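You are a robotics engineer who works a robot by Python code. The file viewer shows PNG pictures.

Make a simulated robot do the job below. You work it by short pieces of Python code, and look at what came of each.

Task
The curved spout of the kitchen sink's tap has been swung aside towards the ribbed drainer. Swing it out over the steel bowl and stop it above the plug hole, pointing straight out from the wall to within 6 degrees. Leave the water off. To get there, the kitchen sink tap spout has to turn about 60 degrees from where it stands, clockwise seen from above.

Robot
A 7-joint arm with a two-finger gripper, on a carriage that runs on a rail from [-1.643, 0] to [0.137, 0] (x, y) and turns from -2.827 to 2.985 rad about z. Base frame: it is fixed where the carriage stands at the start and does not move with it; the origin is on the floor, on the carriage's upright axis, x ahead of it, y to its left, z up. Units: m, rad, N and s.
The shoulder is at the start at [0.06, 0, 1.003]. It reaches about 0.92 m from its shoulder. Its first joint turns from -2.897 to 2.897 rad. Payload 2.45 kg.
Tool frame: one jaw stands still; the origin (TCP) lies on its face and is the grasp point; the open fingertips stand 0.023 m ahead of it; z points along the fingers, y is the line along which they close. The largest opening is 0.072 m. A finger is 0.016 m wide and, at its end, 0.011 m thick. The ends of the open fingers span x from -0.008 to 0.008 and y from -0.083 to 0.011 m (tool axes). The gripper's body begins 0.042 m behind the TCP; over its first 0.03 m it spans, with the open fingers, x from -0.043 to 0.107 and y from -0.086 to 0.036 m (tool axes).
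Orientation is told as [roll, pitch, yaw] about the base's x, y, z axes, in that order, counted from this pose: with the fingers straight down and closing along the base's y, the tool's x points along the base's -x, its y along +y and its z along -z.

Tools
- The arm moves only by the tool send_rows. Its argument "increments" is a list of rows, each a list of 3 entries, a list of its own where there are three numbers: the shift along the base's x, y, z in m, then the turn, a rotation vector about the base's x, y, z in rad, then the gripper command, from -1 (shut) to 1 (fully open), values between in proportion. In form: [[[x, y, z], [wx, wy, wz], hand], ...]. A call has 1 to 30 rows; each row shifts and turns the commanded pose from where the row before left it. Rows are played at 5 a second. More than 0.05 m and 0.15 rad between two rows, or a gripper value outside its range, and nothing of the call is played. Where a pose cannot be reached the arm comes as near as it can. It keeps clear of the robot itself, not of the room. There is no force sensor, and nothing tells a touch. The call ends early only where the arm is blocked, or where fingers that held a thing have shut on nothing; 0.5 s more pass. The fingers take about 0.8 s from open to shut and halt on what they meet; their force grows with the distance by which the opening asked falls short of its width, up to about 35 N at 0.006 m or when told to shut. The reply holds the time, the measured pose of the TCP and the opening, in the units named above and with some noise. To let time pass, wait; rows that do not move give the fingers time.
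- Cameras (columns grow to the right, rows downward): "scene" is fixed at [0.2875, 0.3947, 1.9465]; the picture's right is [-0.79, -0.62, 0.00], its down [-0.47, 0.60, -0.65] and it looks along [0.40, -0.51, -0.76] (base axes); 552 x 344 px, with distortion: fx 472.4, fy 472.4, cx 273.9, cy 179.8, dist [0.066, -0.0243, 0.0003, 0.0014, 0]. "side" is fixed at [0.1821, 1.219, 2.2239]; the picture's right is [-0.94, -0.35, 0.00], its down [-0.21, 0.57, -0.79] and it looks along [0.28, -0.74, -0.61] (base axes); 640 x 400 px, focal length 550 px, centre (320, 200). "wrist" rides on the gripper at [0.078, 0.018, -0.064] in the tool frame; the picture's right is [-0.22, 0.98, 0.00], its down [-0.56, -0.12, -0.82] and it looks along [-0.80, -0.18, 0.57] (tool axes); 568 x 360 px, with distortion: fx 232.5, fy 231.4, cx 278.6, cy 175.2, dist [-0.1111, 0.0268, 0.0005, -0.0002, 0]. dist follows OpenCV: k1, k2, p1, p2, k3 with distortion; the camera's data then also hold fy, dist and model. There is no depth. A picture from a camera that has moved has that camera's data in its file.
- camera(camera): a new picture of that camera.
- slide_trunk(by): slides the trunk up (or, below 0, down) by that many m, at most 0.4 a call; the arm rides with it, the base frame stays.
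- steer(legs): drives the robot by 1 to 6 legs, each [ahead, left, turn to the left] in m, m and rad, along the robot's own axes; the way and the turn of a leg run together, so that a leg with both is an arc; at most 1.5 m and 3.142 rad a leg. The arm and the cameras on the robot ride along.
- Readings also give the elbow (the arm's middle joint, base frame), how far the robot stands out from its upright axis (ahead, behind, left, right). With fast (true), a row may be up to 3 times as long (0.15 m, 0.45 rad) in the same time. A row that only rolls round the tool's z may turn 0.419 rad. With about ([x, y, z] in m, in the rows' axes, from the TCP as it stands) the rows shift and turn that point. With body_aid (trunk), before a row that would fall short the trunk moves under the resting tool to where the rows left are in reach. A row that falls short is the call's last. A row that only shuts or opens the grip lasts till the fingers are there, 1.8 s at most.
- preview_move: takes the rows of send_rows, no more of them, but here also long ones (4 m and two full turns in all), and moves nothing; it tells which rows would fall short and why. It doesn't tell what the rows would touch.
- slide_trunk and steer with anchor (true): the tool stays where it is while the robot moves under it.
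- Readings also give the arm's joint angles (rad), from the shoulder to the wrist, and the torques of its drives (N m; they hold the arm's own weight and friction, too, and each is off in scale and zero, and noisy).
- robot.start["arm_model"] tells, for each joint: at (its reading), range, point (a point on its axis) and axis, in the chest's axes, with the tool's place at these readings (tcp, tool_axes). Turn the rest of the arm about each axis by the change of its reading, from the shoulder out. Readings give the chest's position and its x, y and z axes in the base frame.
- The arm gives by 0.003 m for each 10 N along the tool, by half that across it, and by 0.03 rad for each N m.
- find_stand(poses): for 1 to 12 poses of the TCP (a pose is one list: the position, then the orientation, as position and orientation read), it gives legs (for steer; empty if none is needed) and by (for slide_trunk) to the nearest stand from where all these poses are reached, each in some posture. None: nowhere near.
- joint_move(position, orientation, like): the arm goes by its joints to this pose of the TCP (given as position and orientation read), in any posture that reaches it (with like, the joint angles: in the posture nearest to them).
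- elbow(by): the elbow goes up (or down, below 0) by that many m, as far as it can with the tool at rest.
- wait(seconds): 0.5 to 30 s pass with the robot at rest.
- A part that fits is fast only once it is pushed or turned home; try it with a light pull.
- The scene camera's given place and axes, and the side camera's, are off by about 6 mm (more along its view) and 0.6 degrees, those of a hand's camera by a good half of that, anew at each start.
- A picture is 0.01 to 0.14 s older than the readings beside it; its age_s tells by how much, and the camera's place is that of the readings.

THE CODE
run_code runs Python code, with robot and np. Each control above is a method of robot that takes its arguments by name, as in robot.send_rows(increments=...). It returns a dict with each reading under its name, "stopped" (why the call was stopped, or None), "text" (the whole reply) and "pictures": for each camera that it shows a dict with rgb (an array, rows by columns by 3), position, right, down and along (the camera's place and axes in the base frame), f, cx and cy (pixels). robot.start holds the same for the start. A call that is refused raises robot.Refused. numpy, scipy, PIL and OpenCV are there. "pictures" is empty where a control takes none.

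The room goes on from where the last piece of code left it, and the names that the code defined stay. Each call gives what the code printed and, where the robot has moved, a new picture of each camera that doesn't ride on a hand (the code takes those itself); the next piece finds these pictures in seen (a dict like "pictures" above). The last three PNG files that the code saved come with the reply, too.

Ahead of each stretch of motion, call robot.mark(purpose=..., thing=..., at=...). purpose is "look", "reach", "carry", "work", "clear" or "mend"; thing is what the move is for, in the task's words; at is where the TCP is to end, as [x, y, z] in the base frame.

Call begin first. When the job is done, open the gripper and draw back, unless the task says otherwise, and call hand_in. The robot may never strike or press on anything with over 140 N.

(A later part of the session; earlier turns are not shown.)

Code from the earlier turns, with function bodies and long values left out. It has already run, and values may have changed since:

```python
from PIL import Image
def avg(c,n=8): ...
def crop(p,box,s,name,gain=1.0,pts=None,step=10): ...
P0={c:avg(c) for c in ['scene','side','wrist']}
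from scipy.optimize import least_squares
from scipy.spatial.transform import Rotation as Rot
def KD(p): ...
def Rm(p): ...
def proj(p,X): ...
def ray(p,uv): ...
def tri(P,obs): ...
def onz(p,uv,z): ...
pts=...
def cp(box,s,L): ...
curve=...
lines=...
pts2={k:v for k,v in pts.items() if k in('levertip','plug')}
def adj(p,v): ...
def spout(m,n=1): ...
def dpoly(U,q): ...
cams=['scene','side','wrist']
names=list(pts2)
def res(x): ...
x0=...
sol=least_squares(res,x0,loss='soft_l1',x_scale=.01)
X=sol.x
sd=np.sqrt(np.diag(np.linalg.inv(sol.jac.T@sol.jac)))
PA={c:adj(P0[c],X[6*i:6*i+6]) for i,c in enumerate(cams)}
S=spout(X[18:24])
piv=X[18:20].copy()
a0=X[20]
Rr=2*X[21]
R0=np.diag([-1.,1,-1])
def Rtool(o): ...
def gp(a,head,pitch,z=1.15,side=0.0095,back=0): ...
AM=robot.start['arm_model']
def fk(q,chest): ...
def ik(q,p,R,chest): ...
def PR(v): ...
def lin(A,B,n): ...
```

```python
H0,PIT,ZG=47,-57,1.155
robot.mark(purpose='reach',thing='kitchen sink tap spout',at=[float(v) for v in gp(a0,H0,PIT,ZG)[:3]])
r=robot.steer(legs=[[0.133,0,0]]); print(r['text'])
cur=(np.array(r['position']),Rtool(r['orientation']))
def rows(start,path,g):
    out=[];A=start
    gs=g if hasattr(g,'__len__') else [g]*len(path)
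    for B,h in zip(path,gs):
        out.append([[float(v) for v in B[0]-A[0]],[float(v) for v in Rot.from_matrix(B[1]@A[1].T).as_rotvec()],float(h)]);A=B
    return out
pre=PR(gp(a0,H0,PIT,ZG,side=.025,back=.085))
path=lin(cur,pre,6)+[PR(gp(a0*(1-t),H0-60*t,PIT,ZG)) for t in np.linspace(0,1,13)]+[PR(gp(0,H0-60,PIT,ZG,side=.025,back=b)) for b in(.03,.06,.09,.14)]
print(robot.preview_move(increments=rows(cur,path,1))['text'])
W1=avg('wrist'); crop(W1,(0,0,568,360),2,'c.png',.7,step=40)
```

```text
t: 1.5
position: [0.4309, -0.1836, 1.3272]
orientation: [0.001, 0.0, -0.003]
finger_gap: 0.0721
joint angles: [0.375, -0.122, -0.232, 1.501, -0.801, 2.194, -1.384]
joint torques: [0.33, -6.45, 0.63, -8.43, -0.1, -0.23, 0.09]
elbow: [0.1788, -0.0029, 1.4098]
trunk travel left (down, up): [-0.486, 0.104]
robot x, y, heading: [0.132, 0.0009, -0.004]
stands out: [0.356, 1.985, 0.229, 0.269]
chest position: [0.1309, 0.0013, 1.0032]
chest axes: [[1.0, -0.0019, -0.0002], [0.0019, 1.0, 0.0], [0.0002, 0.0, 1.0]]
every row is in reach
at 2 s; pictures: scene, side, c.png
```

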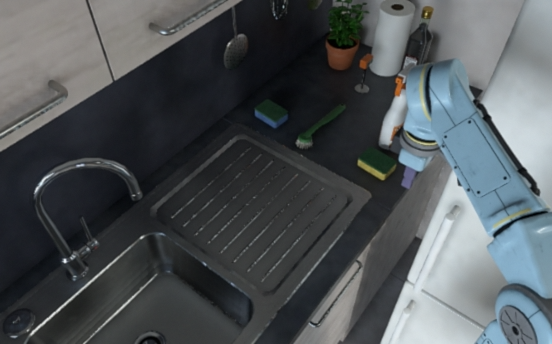

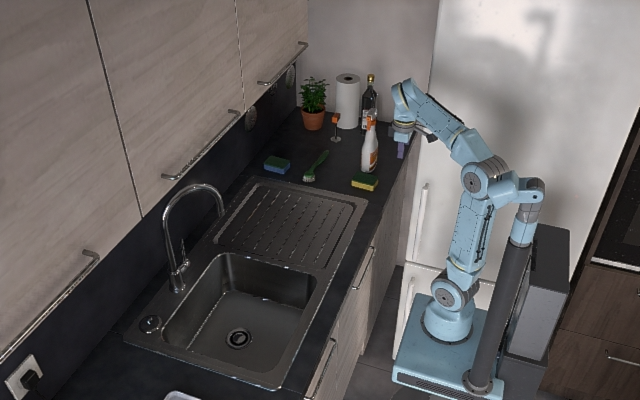

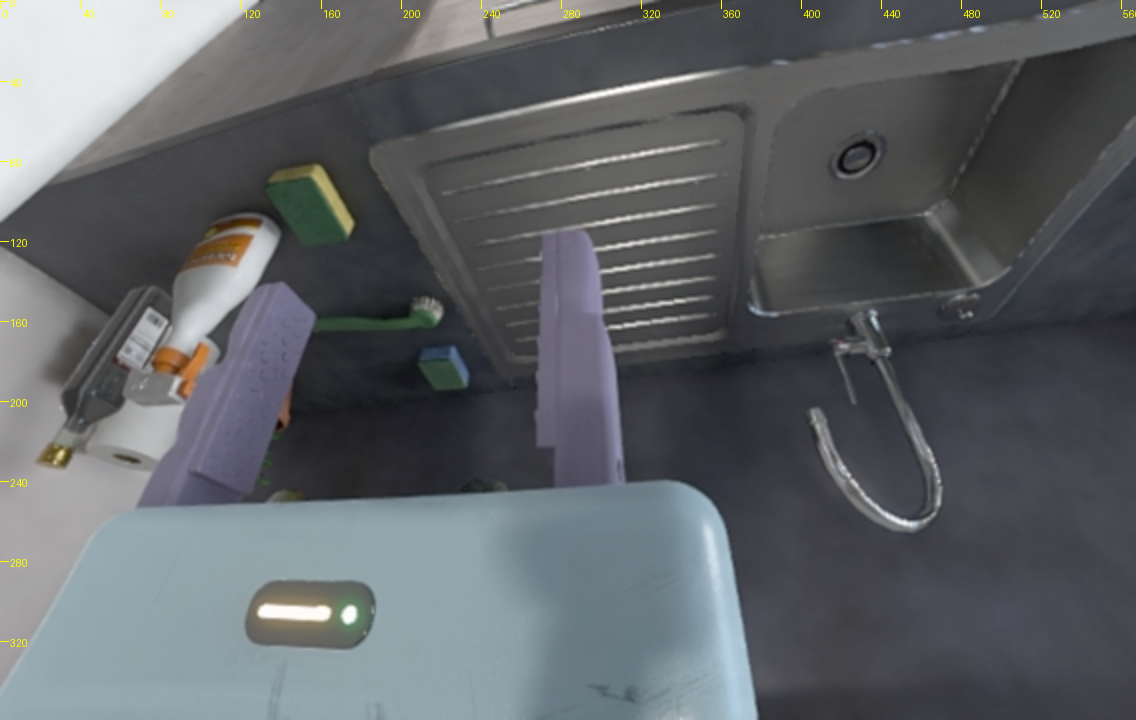

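```python
def ease(n,ramp=.3):
    t=(np.arange(n)+.5)/n; v=np.minimum(1,np.minimum(t,1-t)/ramp); v=np.sin(v*np.pi/2); return np.cumsum(v)/v.sum()
pre=PR(gp(a0,H0,PIT,ZG,side=.025,back=.08))
w=Rot.from_matrix(pre[1]@cur[1].T).as_rotvec(); C=pre[0]-pre[1][:,2]*.13
ss=np.linspace(0,1,400); B=np.array([(1-s)**2*cur[0]+2*s*(1-s)*C+s*s*pre[0] for s in ss]); L=np.r_[0,np.cumsum(np.linalg.norm(np.diff(B,axis=0),axis=1))];L/=L[-1]
path=[(np.array([np.interp(s,L,B[:,k]) for k in range(3)]),Rot.from_rotvec(w*s).as_matrix()@cur[1]) for s in ease(18)]
rw=rows(cur,path,1); print(max(np.linalg.norm(x[0]) for x in rw),max(np.linalg.norm(x[1]) for x in rw))
print([ (p-R[:,2]*.18).round(2).tolist() for p,R in path[::3]])
pv=robot.preview_move(increments=rw)['text']; print(pv)
if 'every row is in reach' in pv:
    r=robot.send_rows(increments=rw); print(r['text']); cmd=path[-1]; print(cmd[0])
    W2=avg('wrist'); crop(W2,(0,0,568,360),2,'c.png',.7,proj(W2,spout(X[18:24])),step=40)
```

```text
0.03657783933860961 0.08997700003962275
[[0.43, -0.18, 1.51], [0.48, -0.17, 1.49], [0.55, -0.16, 1.46], [0.62, -0.14, 1.42], [0.7, -0.12, 1.37], [0.77, -0.1, 1.31]]
every row is in reach
t: 5.6
position: [0.8817, 0.0207, 1.1981]
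orientation: [-0.004, -0.995, 0.819]
finger_gap: 0.0721
joint angles: [0.239, 0.623, 0.164, 1.117, 0.576, 1.091, -1.62]
joint torques: [0.64, -24.64, 1.73, -9.32, 0.74, -0.22, -0.11]
elbow: [0.4515, -0.0567, 1.3123]
joints allow a turn about the tool's z of: [4.887, -2.094]
trunk travel left (down, up): [-0.486, 0.104]
robot x, y, heading: [0.1289, 0.0028, -0.002]
stands out: [0.826, 1.986, 0.229, 0.219]
chest position: [0.1313, 0.0012, 1.0032]
chest axes: [[1.0, -0.0019, 0.0], [0.0019, 1.0, 0.0], [0.0, 0.0, 1.0]]
[0.8807 0.0196 1.1986]
at 6 s; pictures: scene, side, c.png
```

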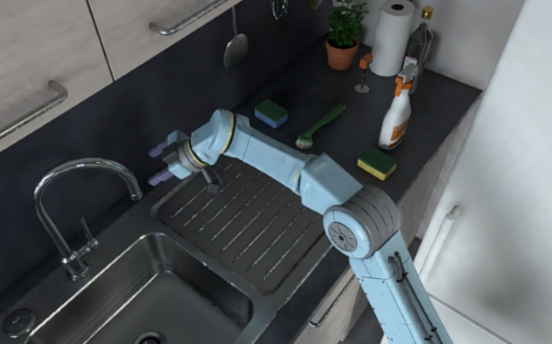

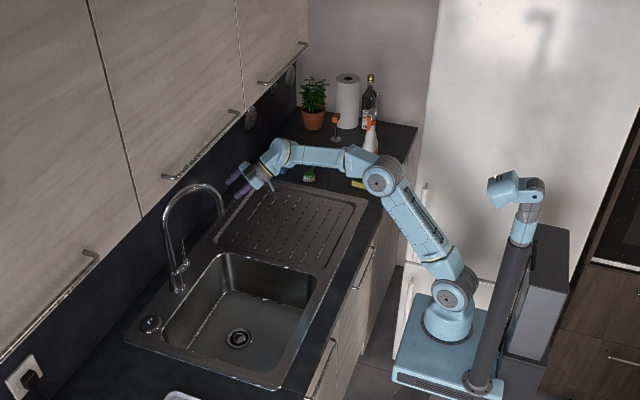

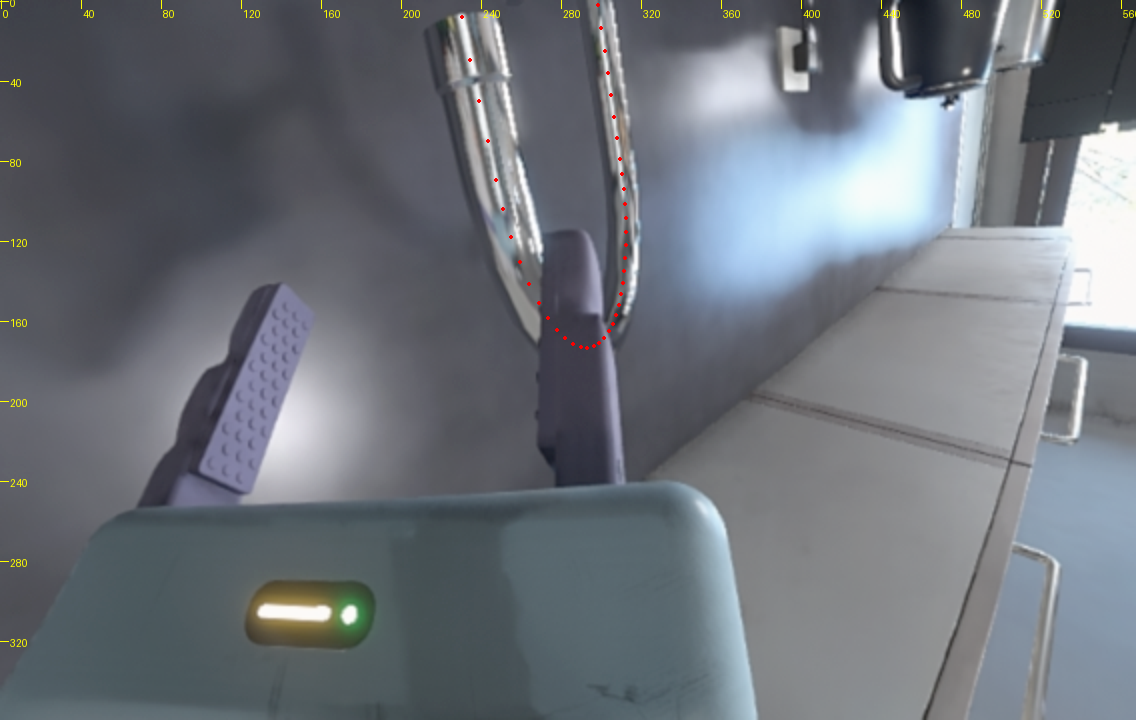

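```python
crop(W2,(195,0,335,185),6,'a.png',.8)
crop(W1,(390,145,485,275),8,'b.png',.7)
S2=avg('scene');D2=avg('side')
R=Rtool(r['orientation']);p=np.array(r['position'])
tips=np.array([p+R@np.array(v) for v in([0,.0055,.023],[0,-.0775,.023])])
crop(S2,(120,125,200,210),6,'c1.png',.7,proj(PA['scene'],tips))
crop(D2,(200,150,280,235),6,'c2.png',.7,proj(PA['side'],tips))
im=Image.new('RGB',(960,510));im.paste(Image.open('c1.png'),(0,0));im.paste(Image.open('c2.png'),(480,0))
import os;os.remove('c1.png');os.remove('c2.png');im.save('c.png')
```

```text
at 6 s; pictures: a.png, b.png, c.png
```

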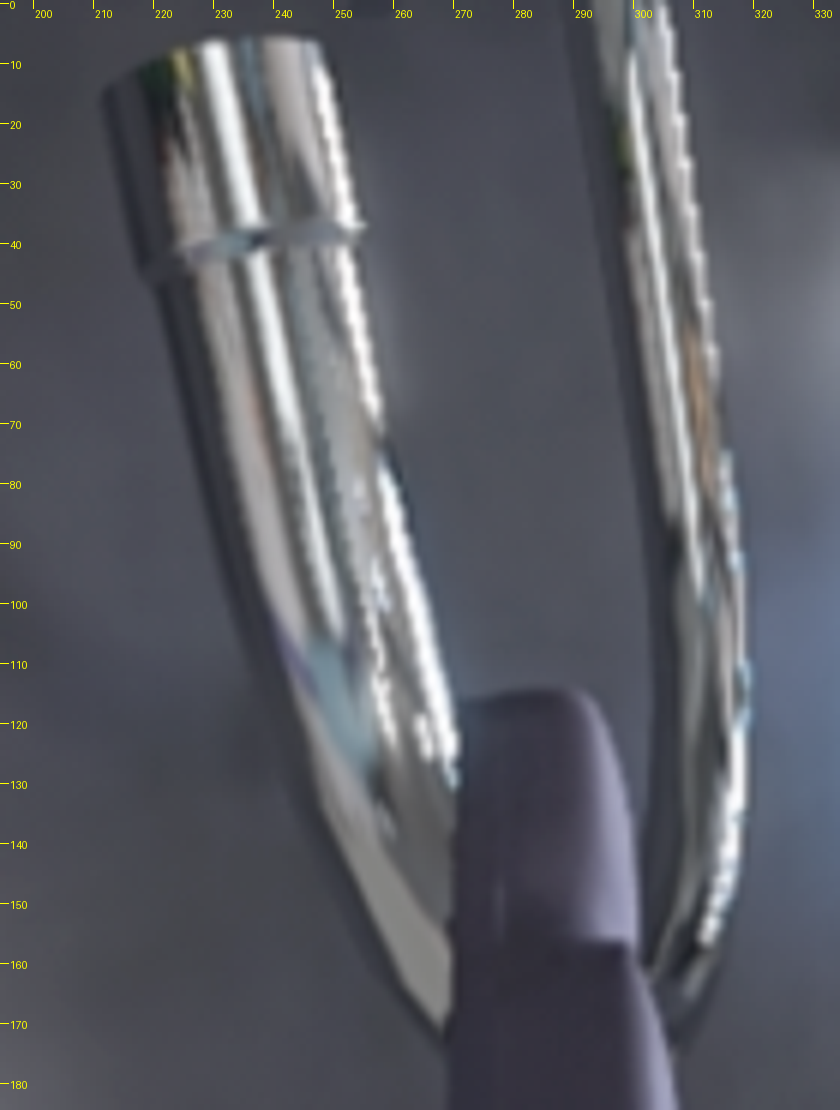

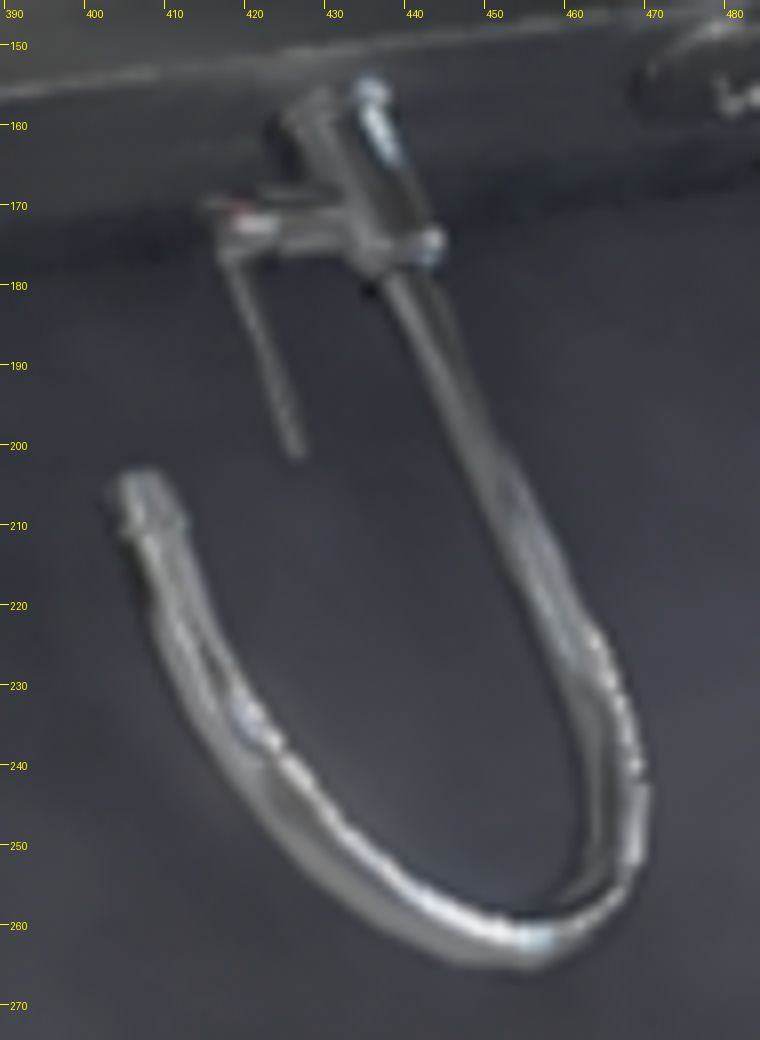

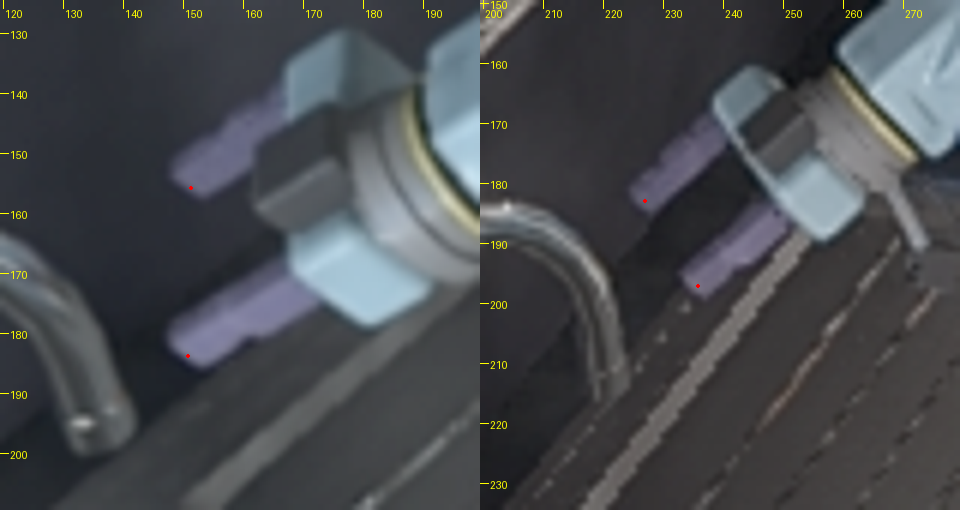

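```python
def wadj(W,v):
    T=Rm(W).T@Rm(P0['wrist']); return adj(W,np.r_[T@v[:3],T@v[3:]])
c1=cp((390,145),8,[(418,310),(460,410),(510,510),(565,620),(605,720),(617,810),(605,890),(560,935),(500,942),(420,915),(340,855),(260,770),(200,660),(165,560)])
c2=cp((195,0),6,[(262,300),(286,400),(311,500),(337,600),(368,700),(617,10),(638,150),(660,300),(682,460),(697,600),(699,720),(691,850)])
tipobs={'scene':cp((120,125),6,[(184,349),(187,180)]),'side':cp((200,150),6,[(694-480,284),(641-480,200)])}
def res2(x):
    r=list(res(x[:-6])); S=spout(x[18:24],2)
    U=proj(wadj(W1,x[12:18]),S); r+=[dpoly(U,np.array(q))/.7 for q in c1]
    Wc=adj(wadj(W2,x[12:18]),x[-6:]); r+=list(x[-6:-3]/.001)+list(x[-3:]/.003)
    U=proj(Wc,S[20:]); r+=[dpoly(U,np.array(q))/.8 for q in c2]
    r+=list((U[-1]-cp((195,0),6,[(210,70)])[0])/np.array([1.5,4]))
    for i,c in enumerate(['scene','side']): r+=list(((proj(adj(P0[c],x[6*i:6*i+6]),tips)-np.array(tipobs[c]))/.8).ravel())
    return np.array(r)
sol2=least_squares(res2,np.r_[X,np.zeros(6)],loss='soft_l1',x_scale=.01); X2=sol2.x
sd=np.sqrt(np.diag(np.linalg.inv(sol2.jac.T@sol2.jac)))
print('cams',X2[:18].reshape(3,6).round(4)); print('spout',X2[18:24].round(4),sd[18:24].round(4),np.degrees(X2[20])); print('z,wall',X2[24:29].round(4),sd[24:29].round(4))
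for j,k in enumerate(names): print(k,X2[29+3*j:32+3*j].round(4))
print('rms',np.sqrt(np.mean(sol2.fun**2)),np.abs(sol2.fun).max())
S=spout(X2[18:24]);print('outlet',S[-1])
a,b=cp((195,0),6,[(180,410),(380,365)]); ang=np.arccos(ray(W2,a)@ray(W2,b)); print('dia',2*np.sin(ang/2)*np.linalg.norm(S[-3]-W2['position']))
a,b=cp((195,0),6,[(608,305),(710,292)]); ang=np.arccos(ray(W2,a)@ray(W2,b)); print('dia',2*np.sin(ang/2)*np.linalg.norm(np.r_[X2[18:20],1.11]-W2['position']))
```

```text
cams [[-0.0009 -0.0025 -0.0001  0.0015 -0.0017 -0.0084]
 [-0.      0.0011 -0.0001 -0.001   0.0042 -0.0065]
 [ 0.0001  0.0018  0.0004 -0.0034  0.0085  0.0022]]
spout [1.0373 0.215  1.0438 0.0943 1.1637 1.1145] [0.0023 0.0016 0.0056 0.0006 0.0025 0.0029] 59.806848796155364
z,wall [0.9023 0.002  0.9954 0.5822 0.9786] [0.0044 0.0042 0.0033 0.0019 0.0041]
levertip [1.0388 0.1475 1.0584]
plug [0.8343 0.2135 0.7319]
corner [ 0.5877 -0.4434  0.9022]
brush [ 0.8552 -0.4928  0.9188]
h1 [ 0.5287 -0.061   0.819 ]
h2 [ 0.5301 -0.2817  0.821 ]
rms 0.6620259887437123 2.743625104908007
outlet [0.9425 0.052  1.1145]
dia 0.02238334232406248
dia 0.022900981034300064
at 6 s; pictures: none, as the robot has not moved
```

```python
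piv=X2[18:20].copy(); a0=X2[20]; Rr=2*X2[21]
PA={c:adj(P0[c],X2[6*i:6*i+6]) for i,c in enumerate(cams)}
G=PR(gp(a0,H0,PIT,ZG,side=.013,back=.003))
robot.mark(purpose='reach',thing='kitchen sink tap spout',at=[float(v) for v in G[0]])
d=G[0]-cmd[0]; ty=G[1][:,1]; dy=(d@ty)*ty
path=[(cmd[0]+(d-dy)*s+dy*s**2,G[1]) for s in ease(7)]
r=robot.send_rows(increments=rows(cmd,path,1)); print(r['text']); cmd=path[-1]; print(cmd[0])
W3=avg('wrist'); crop(W3,(0,0,568,360),2,'c.png',.7,proj(wadj(W3,X2[12:18]),spout(X2[18:24])[12:]),step=40)
```

```text
t: 7.2
position: [0.9315, 0.0589, 1.157]
orientation: [-0.001, -0.997, 0.823]
finger_gap: 0.0721
joint angles: [0.143, 0.778, 0.148, 0.946, 0.555, 1.037, -1.539]
joint torques: [0.18, -26.7, 1.41, -9.45, 0.69, -0.44, -0.08]
elbow: [0.504, -0.0397, 1.2632]
joints allow a turn about the tool's z of: [4.887, -2.094]
trunk travel left (down, up): [-0.486, 0.104]
robot x, y, heading: [0.1288, 0.0028, -0.002]
stands out: [0.876, 1.986, 0.229, 0.219]
chest position: [0.1312, 0.0013, 1.0032]
chest axes: [[1.0, -0.0019, 0.0002], [0.0019, 1.0, 0.0], [-0.0002, 0.0, 1.0]]
[0.9313 0.0591 1.1566]
at 7 s; pictures: scene, side, c.png
```

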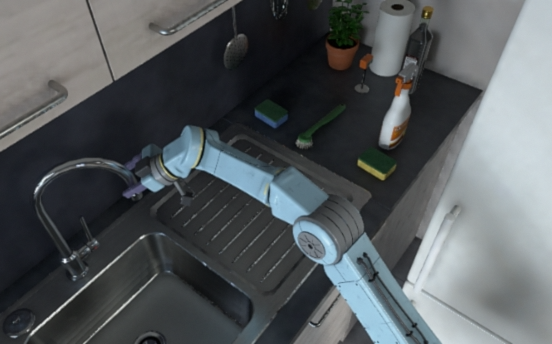

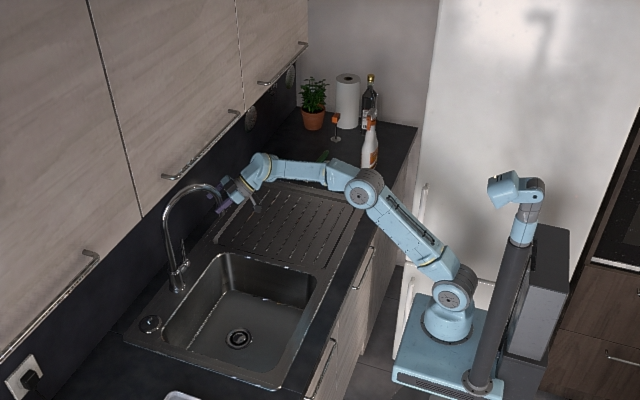

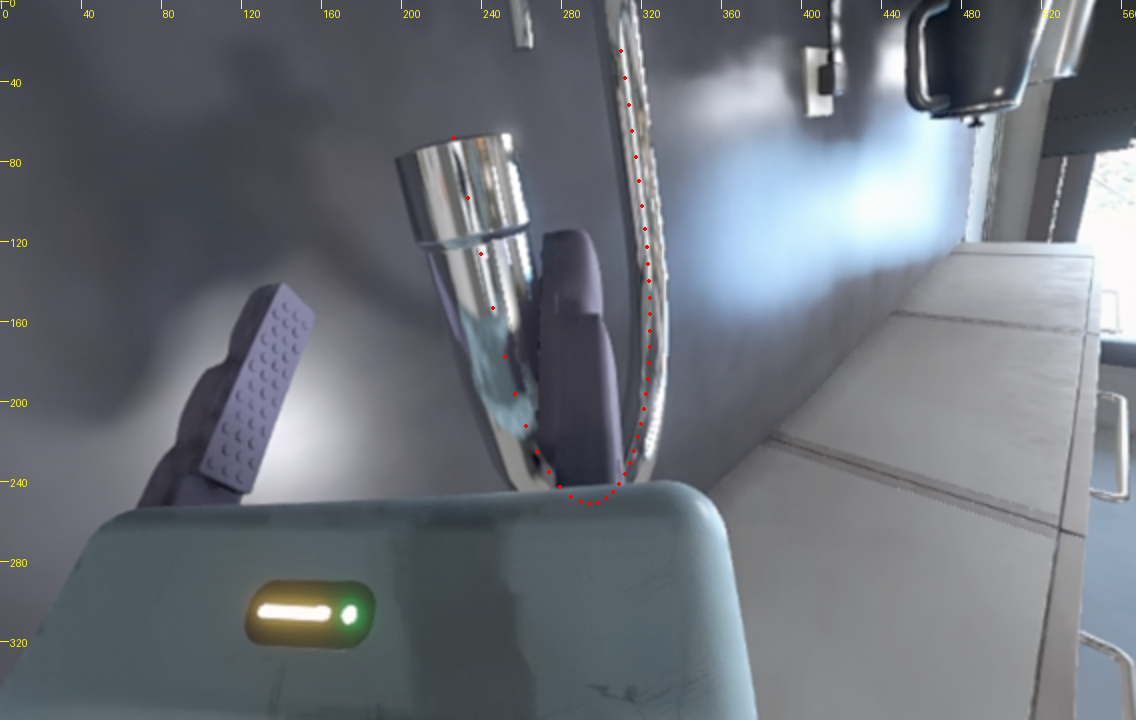

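```python
GR=2*0.016/0.072-1
r=robot.send_rows(increments=[[[0,0,0],[0,0,0],GR]]); print(r['text'])
c=np.r_[piv,0]
tube=cmd[0]+cmd[1]@np.array([0,-.0105,.003]); an=np.arctan2(piv[1]-tube[1],piv[0]-tube[0]); sw=an-0.002; print(np.degrees(sw))
arc=[]
for s in ease(18,.25):
    Q=Rot.from_rotvec([0,0,-sw*s]).as_matrix(); arc.append((c+Q@(cmd[0]-c),Q@cmd[1]))
print(arc[-1][0],robot.preview_move(increments=rows(cmd,arc,GR))['text'])
W4=avg('wrist'); crop(W4,(0,0,568,360),2,'c.png',.7,step=40)
```

```text
t: 8.4
position: [0.9317, 0.0589, 1.1568]
orientation: [0.001, -0.994, 0.821]
finger_gap: 0.0228
joint angles: [0.143, 0.778, 0.148, 0.944, 0.555, 1.038, -1.539]
joint torques: [1.26, -26.85, 0.85, -10.47, 0.71, -0.55, -0.02]
elbow: [0.5017, -0.0397, 1.264]
joints allow a turn about the tool's z of: [4.887, -2.094]
trunk travel left (down, up): [-0.486, 0.104]
robot x, y, heading: [0.1289, 0.0028, -0.002]
stands out: [0.841, 1.986, 0.229, 0.218]
chest position: [0.1312, 0.0014, 1.0031]
chest axes: [[1.0, -0.0019, 0.0002], [0.0019, 1.0, -0.0001], [-0.0002, 0.0001, 1.0]]
58.9491621505495
[0.8491 0.2254 1.1566] every row is in reach
at 8 s; pictures: scene, side, c.png
```

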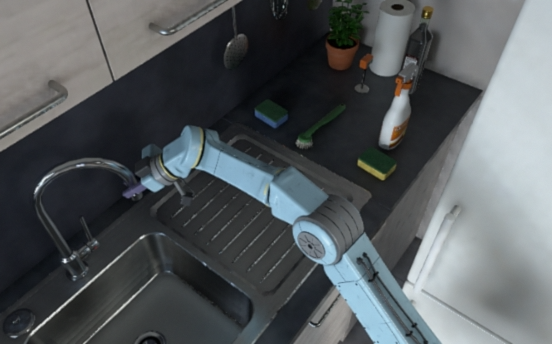

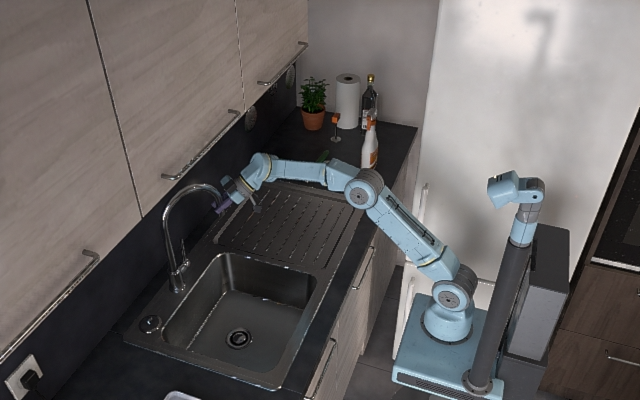

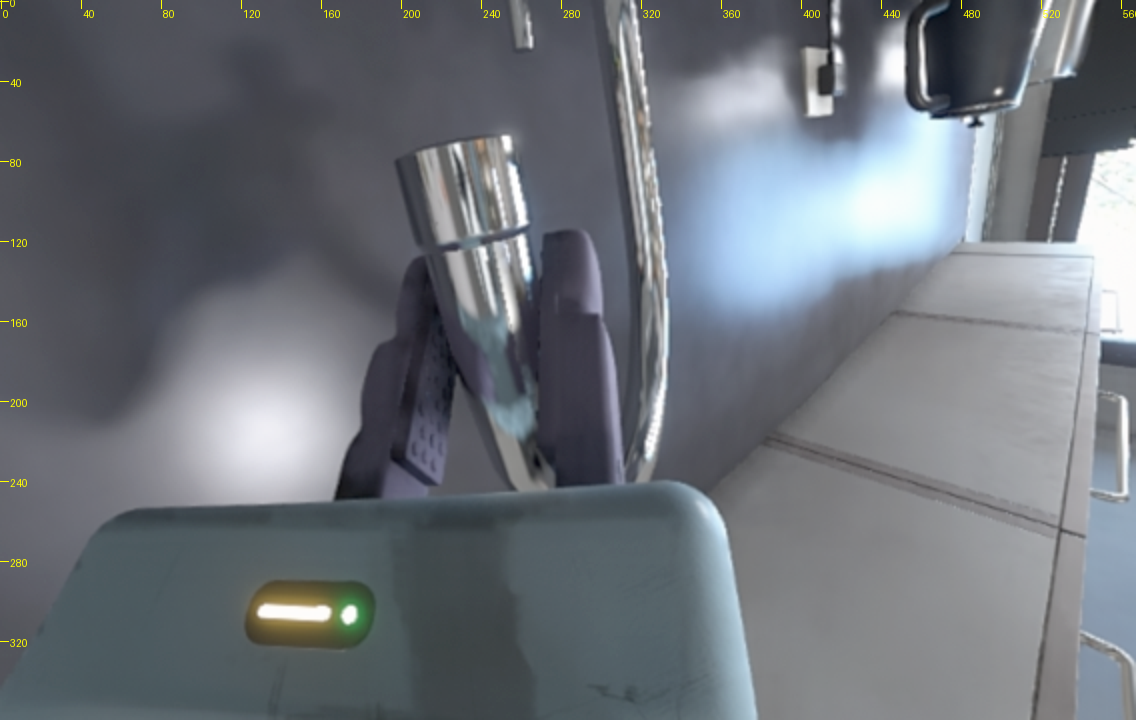

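```python
sw=a0-0.003
arc=[]
for s in ease(18,.25):
    Q=Rot.from_rotvec([0,0,-sw*s]).as_matrix(); arc.append((c+Q@(cmd[0]-c),Q@cmd[1]))
robot.mark(purpose='work',thing='kitchen sink tap spout',at=[float(v) for v in arc[-1][0]])
r=robot.send_rows(increments=rows(cmd,arc,GR)); print(r['text']); cmd=arc[-1]; print(cmd[0])
W5=avg('wrist');S5=avg('scene');D5=avg('side')
m=X2[18:24].copy();m[2]=0;S=spout(m)
crop(S5,(15,170,175,320),6,'a.png',0.7,proj(PA['scene'],S))
crop(D5,(145,180,305,360),5,'b.png',0.7,proj(PA['side'],S))
crop(W5,(0,0,568,360),2,'c.png',.7,proj(wadj(W5,X2[12:18]),S[12:]),step=40)
```

```text
t: 12.3
position: [0.8462, 0.2255, 1.1576]
orientation: [0.002, -0.993, -0.234]
finger_gap: 0.0228
joint angles: [-1.094, 0.881, -1.276, 1.333, 0.471, 0.606, 0.094]
joint torques: [-0.34, -22.24, -7.78, -9.5, -0.07, -1.86, -0.16]
elbow: [0.3716, 0.2658, 1.2532]
joints allow a turn about the tool's z of: [3.491, -4.014]
trunk travel left (down, up): [-0.486, 0.104]
robot x, y, heading: [0.1288, 0.0028, -0.002]
stands out: [0.739, 1.986, 0.351, 0.219]
chest position: [0.1308, 0.0011, 1.0032]
chest axes: [[1.0, -0.0019, 0.0005], [0.0019, 1.0, 0.0002], [-0.0005, -0.0002, 1.0]]
[0.8492 0.2276 1.1566]
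at 12 s; pictures: scene, side, a.png, b.png, c.png
```

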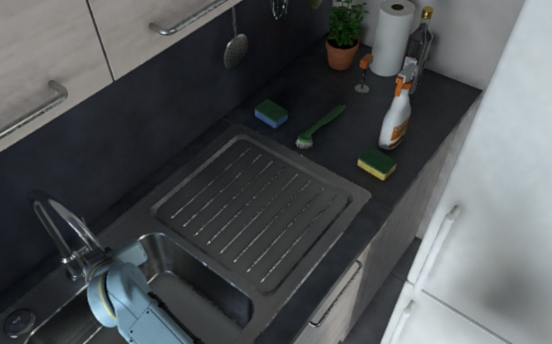

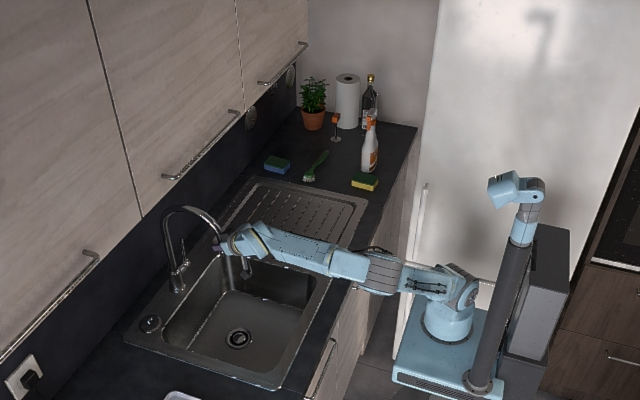

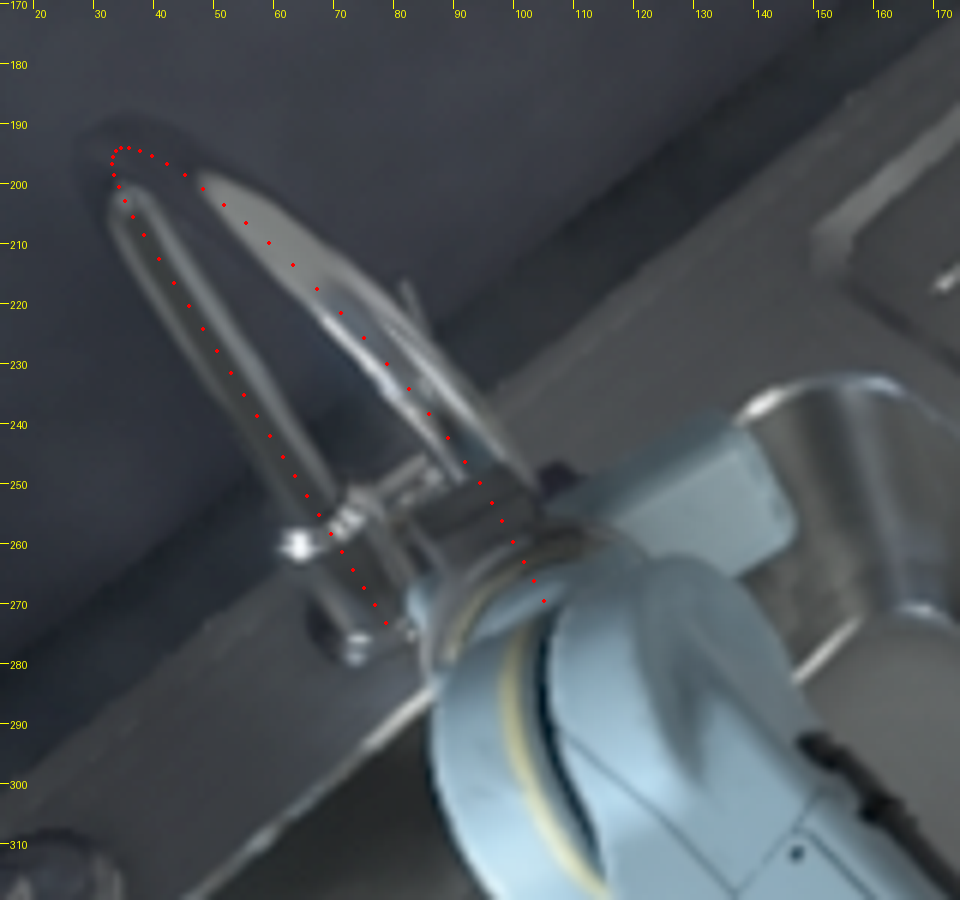

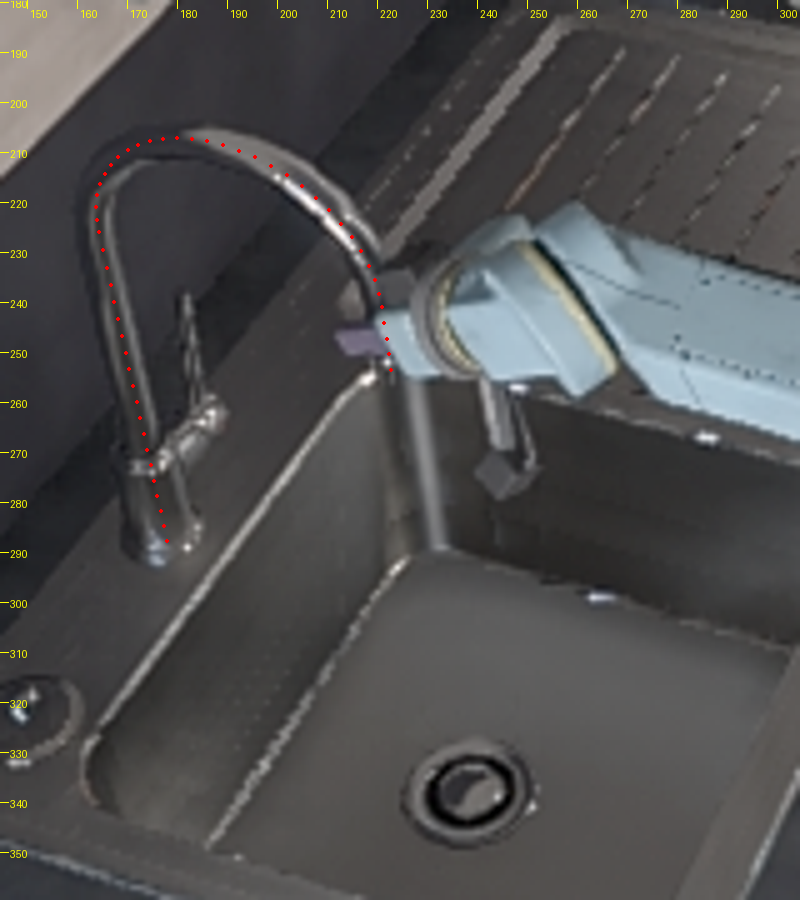

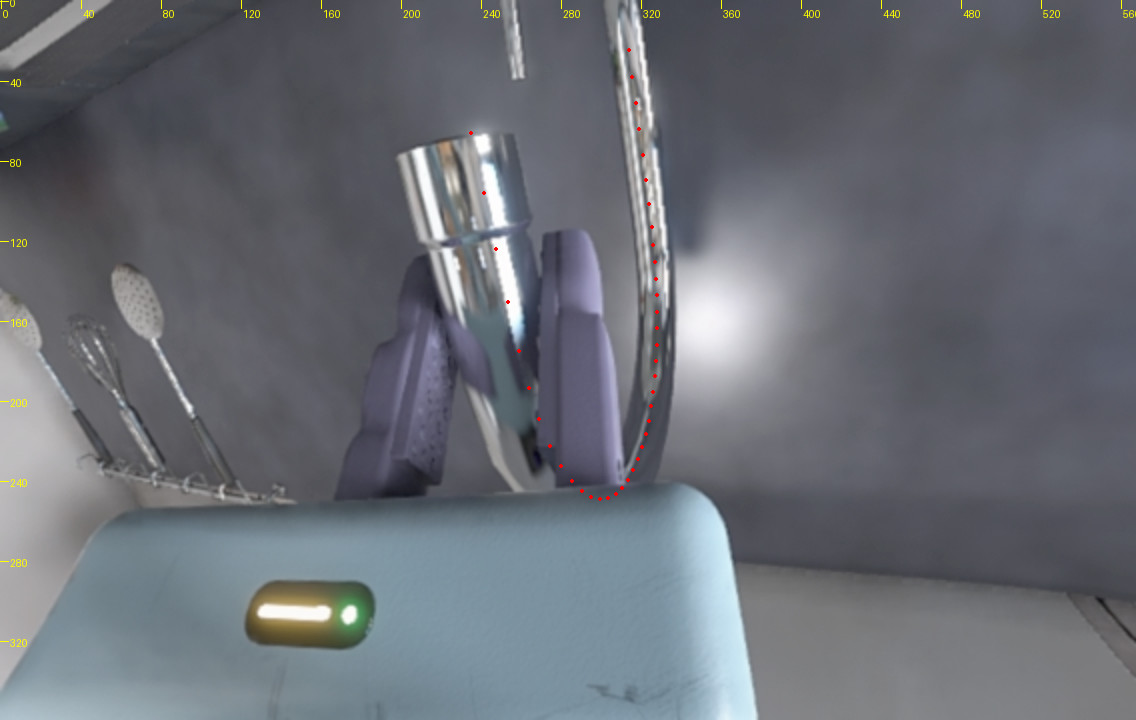

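```python
ty=cmd[1][:,1];tz=cmd[1][:,2]; bk=-tz*.16; bk[2]=.055
path=[cmd]+[(cmd[0]+ty*.012*min(1,(i+1)/3)+bk*s,cmd[1]) for i,s in enumerate(ease(9,.4))]
robot.mark(purpose='clear',thing='kitchen sink tap spout',at=[float(v) for v in path[-1][0]])
rw=rows(cmd,path,1); pv=robot.preview_move(increments=rw)['text']; print(pv)
if 'every row is in reach' in pv:
    r=robot.send_rows(increments=rw); print(r['text']); cmd=path[-1]
    W6=avg('wrist');S6=avg('scene');D6=avg('side')
    lv=X2[29:32]
    crop(S6,(15,170,175,320),6,'a.png',0.7,proj(PA['scene'],np.vstack([S,lv])))
    crop(D6,(145,180,305,360),5,'b.png',0.7,proj(PA['side'],np.vstack([S,lv,[S[-1,0],S[-1,1],.732]])))
    crop(W6,(0,0,568,360),2,'c.png',.7,proj(wadj(W6,X2[12:18]),S[12:]),step=40)
```

```text
every row is in reach
t: 15.6
position: [0.7198, 0.2694, 1.2131]
orientation: [0.001, -0.995, -0.223]
finger_gap: 0.0716
joint angles: [-1.515, 0.803, -1.56, 1.564, 0.354, 0.695, 0.143]
joint torques: [0.23, -17.98, -7.7, -6.95, -0.34, -0.94, -0.1]
elbow: [0.2471, 0.2879, 1.2849]
joints allow a turn about the tool's z of: [3.665, -4.189]
trunk travel left (down, up): [-0.486, 0.104]
robot x, y, heading: [0.1289, 0.0028, -0.002]
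stands out: [0.613, 1.986, 0.38, 0.219]
chest position: [0.1313, 0.0013, 1.0036]
chest axes: [[1.0, -0.0019, 0.0001], [0.0019, 1.0, 0.0], [-0.0001, 0.0, 1.0]]
at 16 s; pictures: scene, side, a.png, b.png, c.png
```

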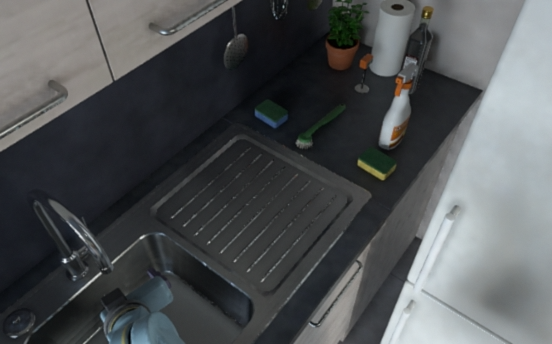

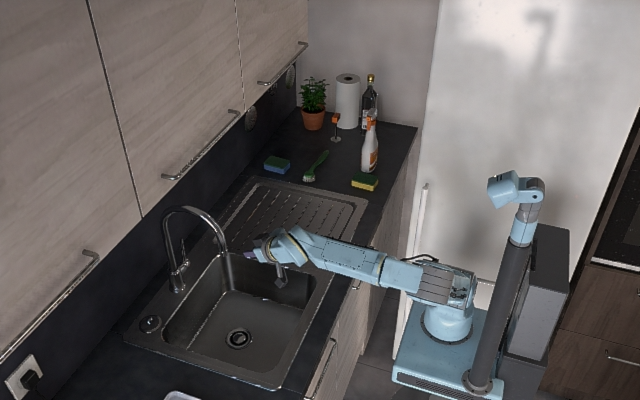

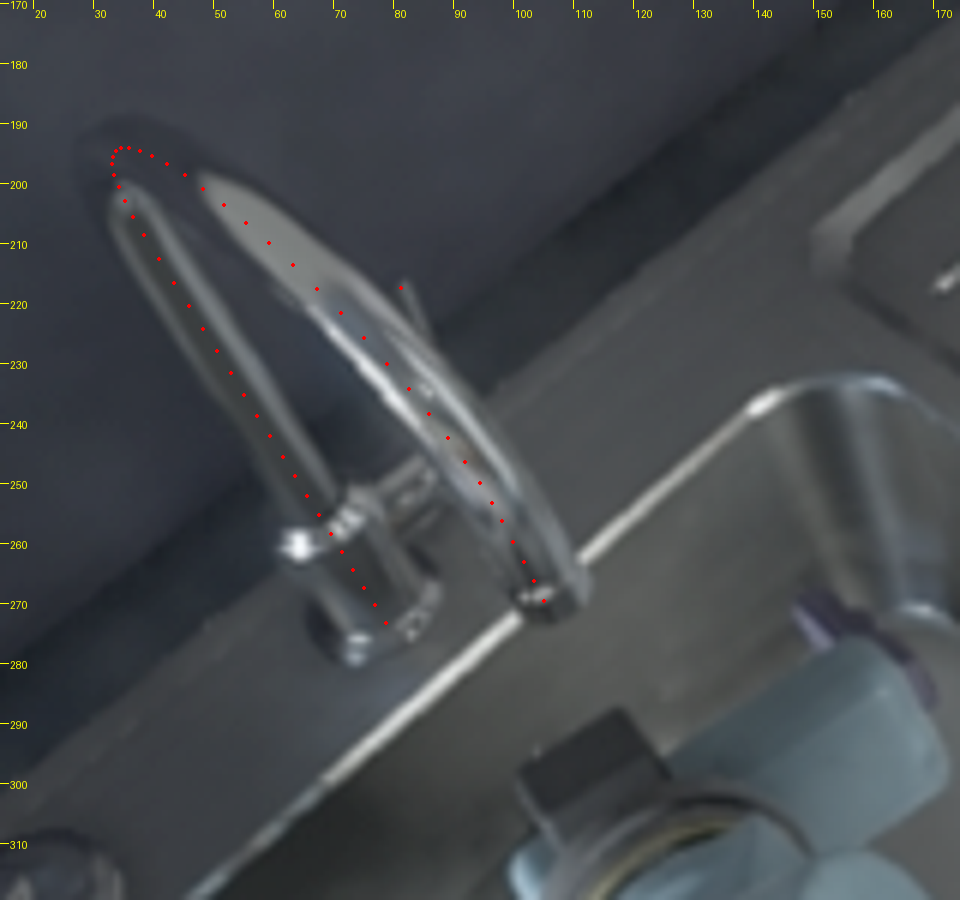

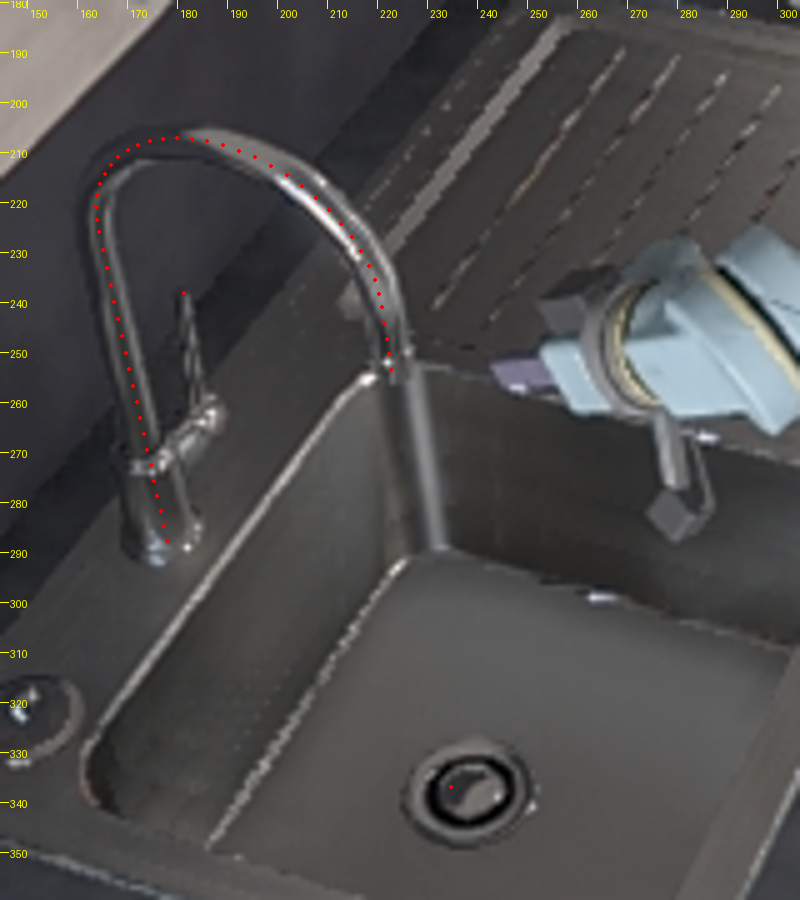

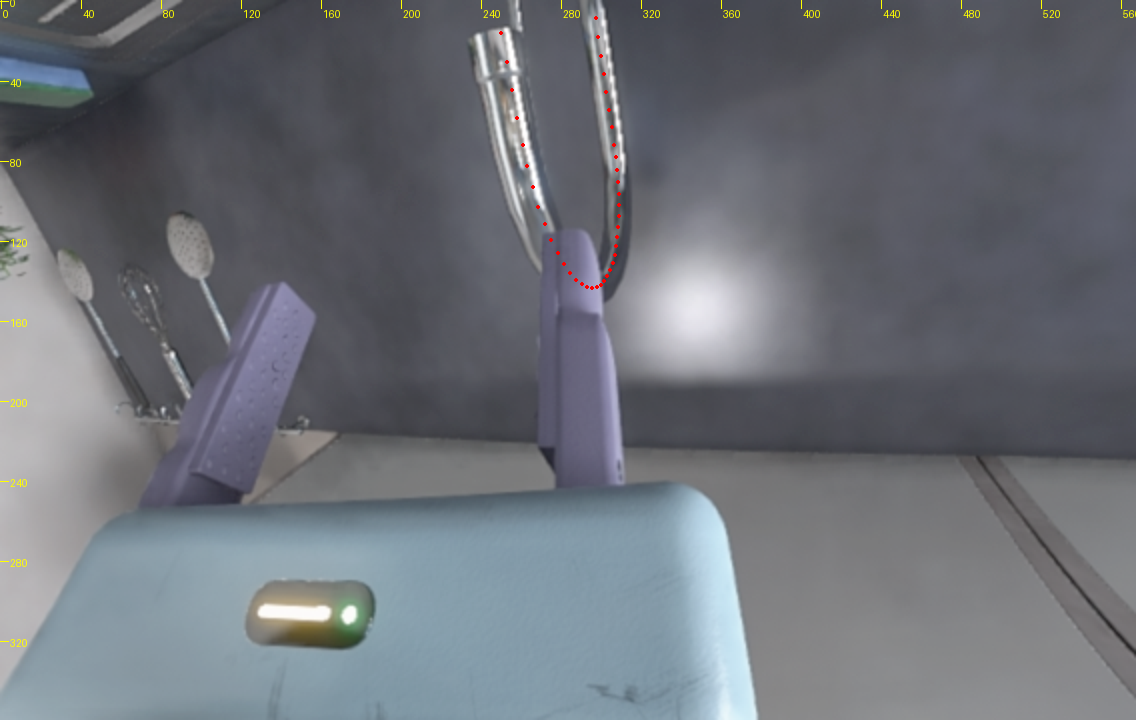

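Request:
hand_in()

```text
Handed in.
```

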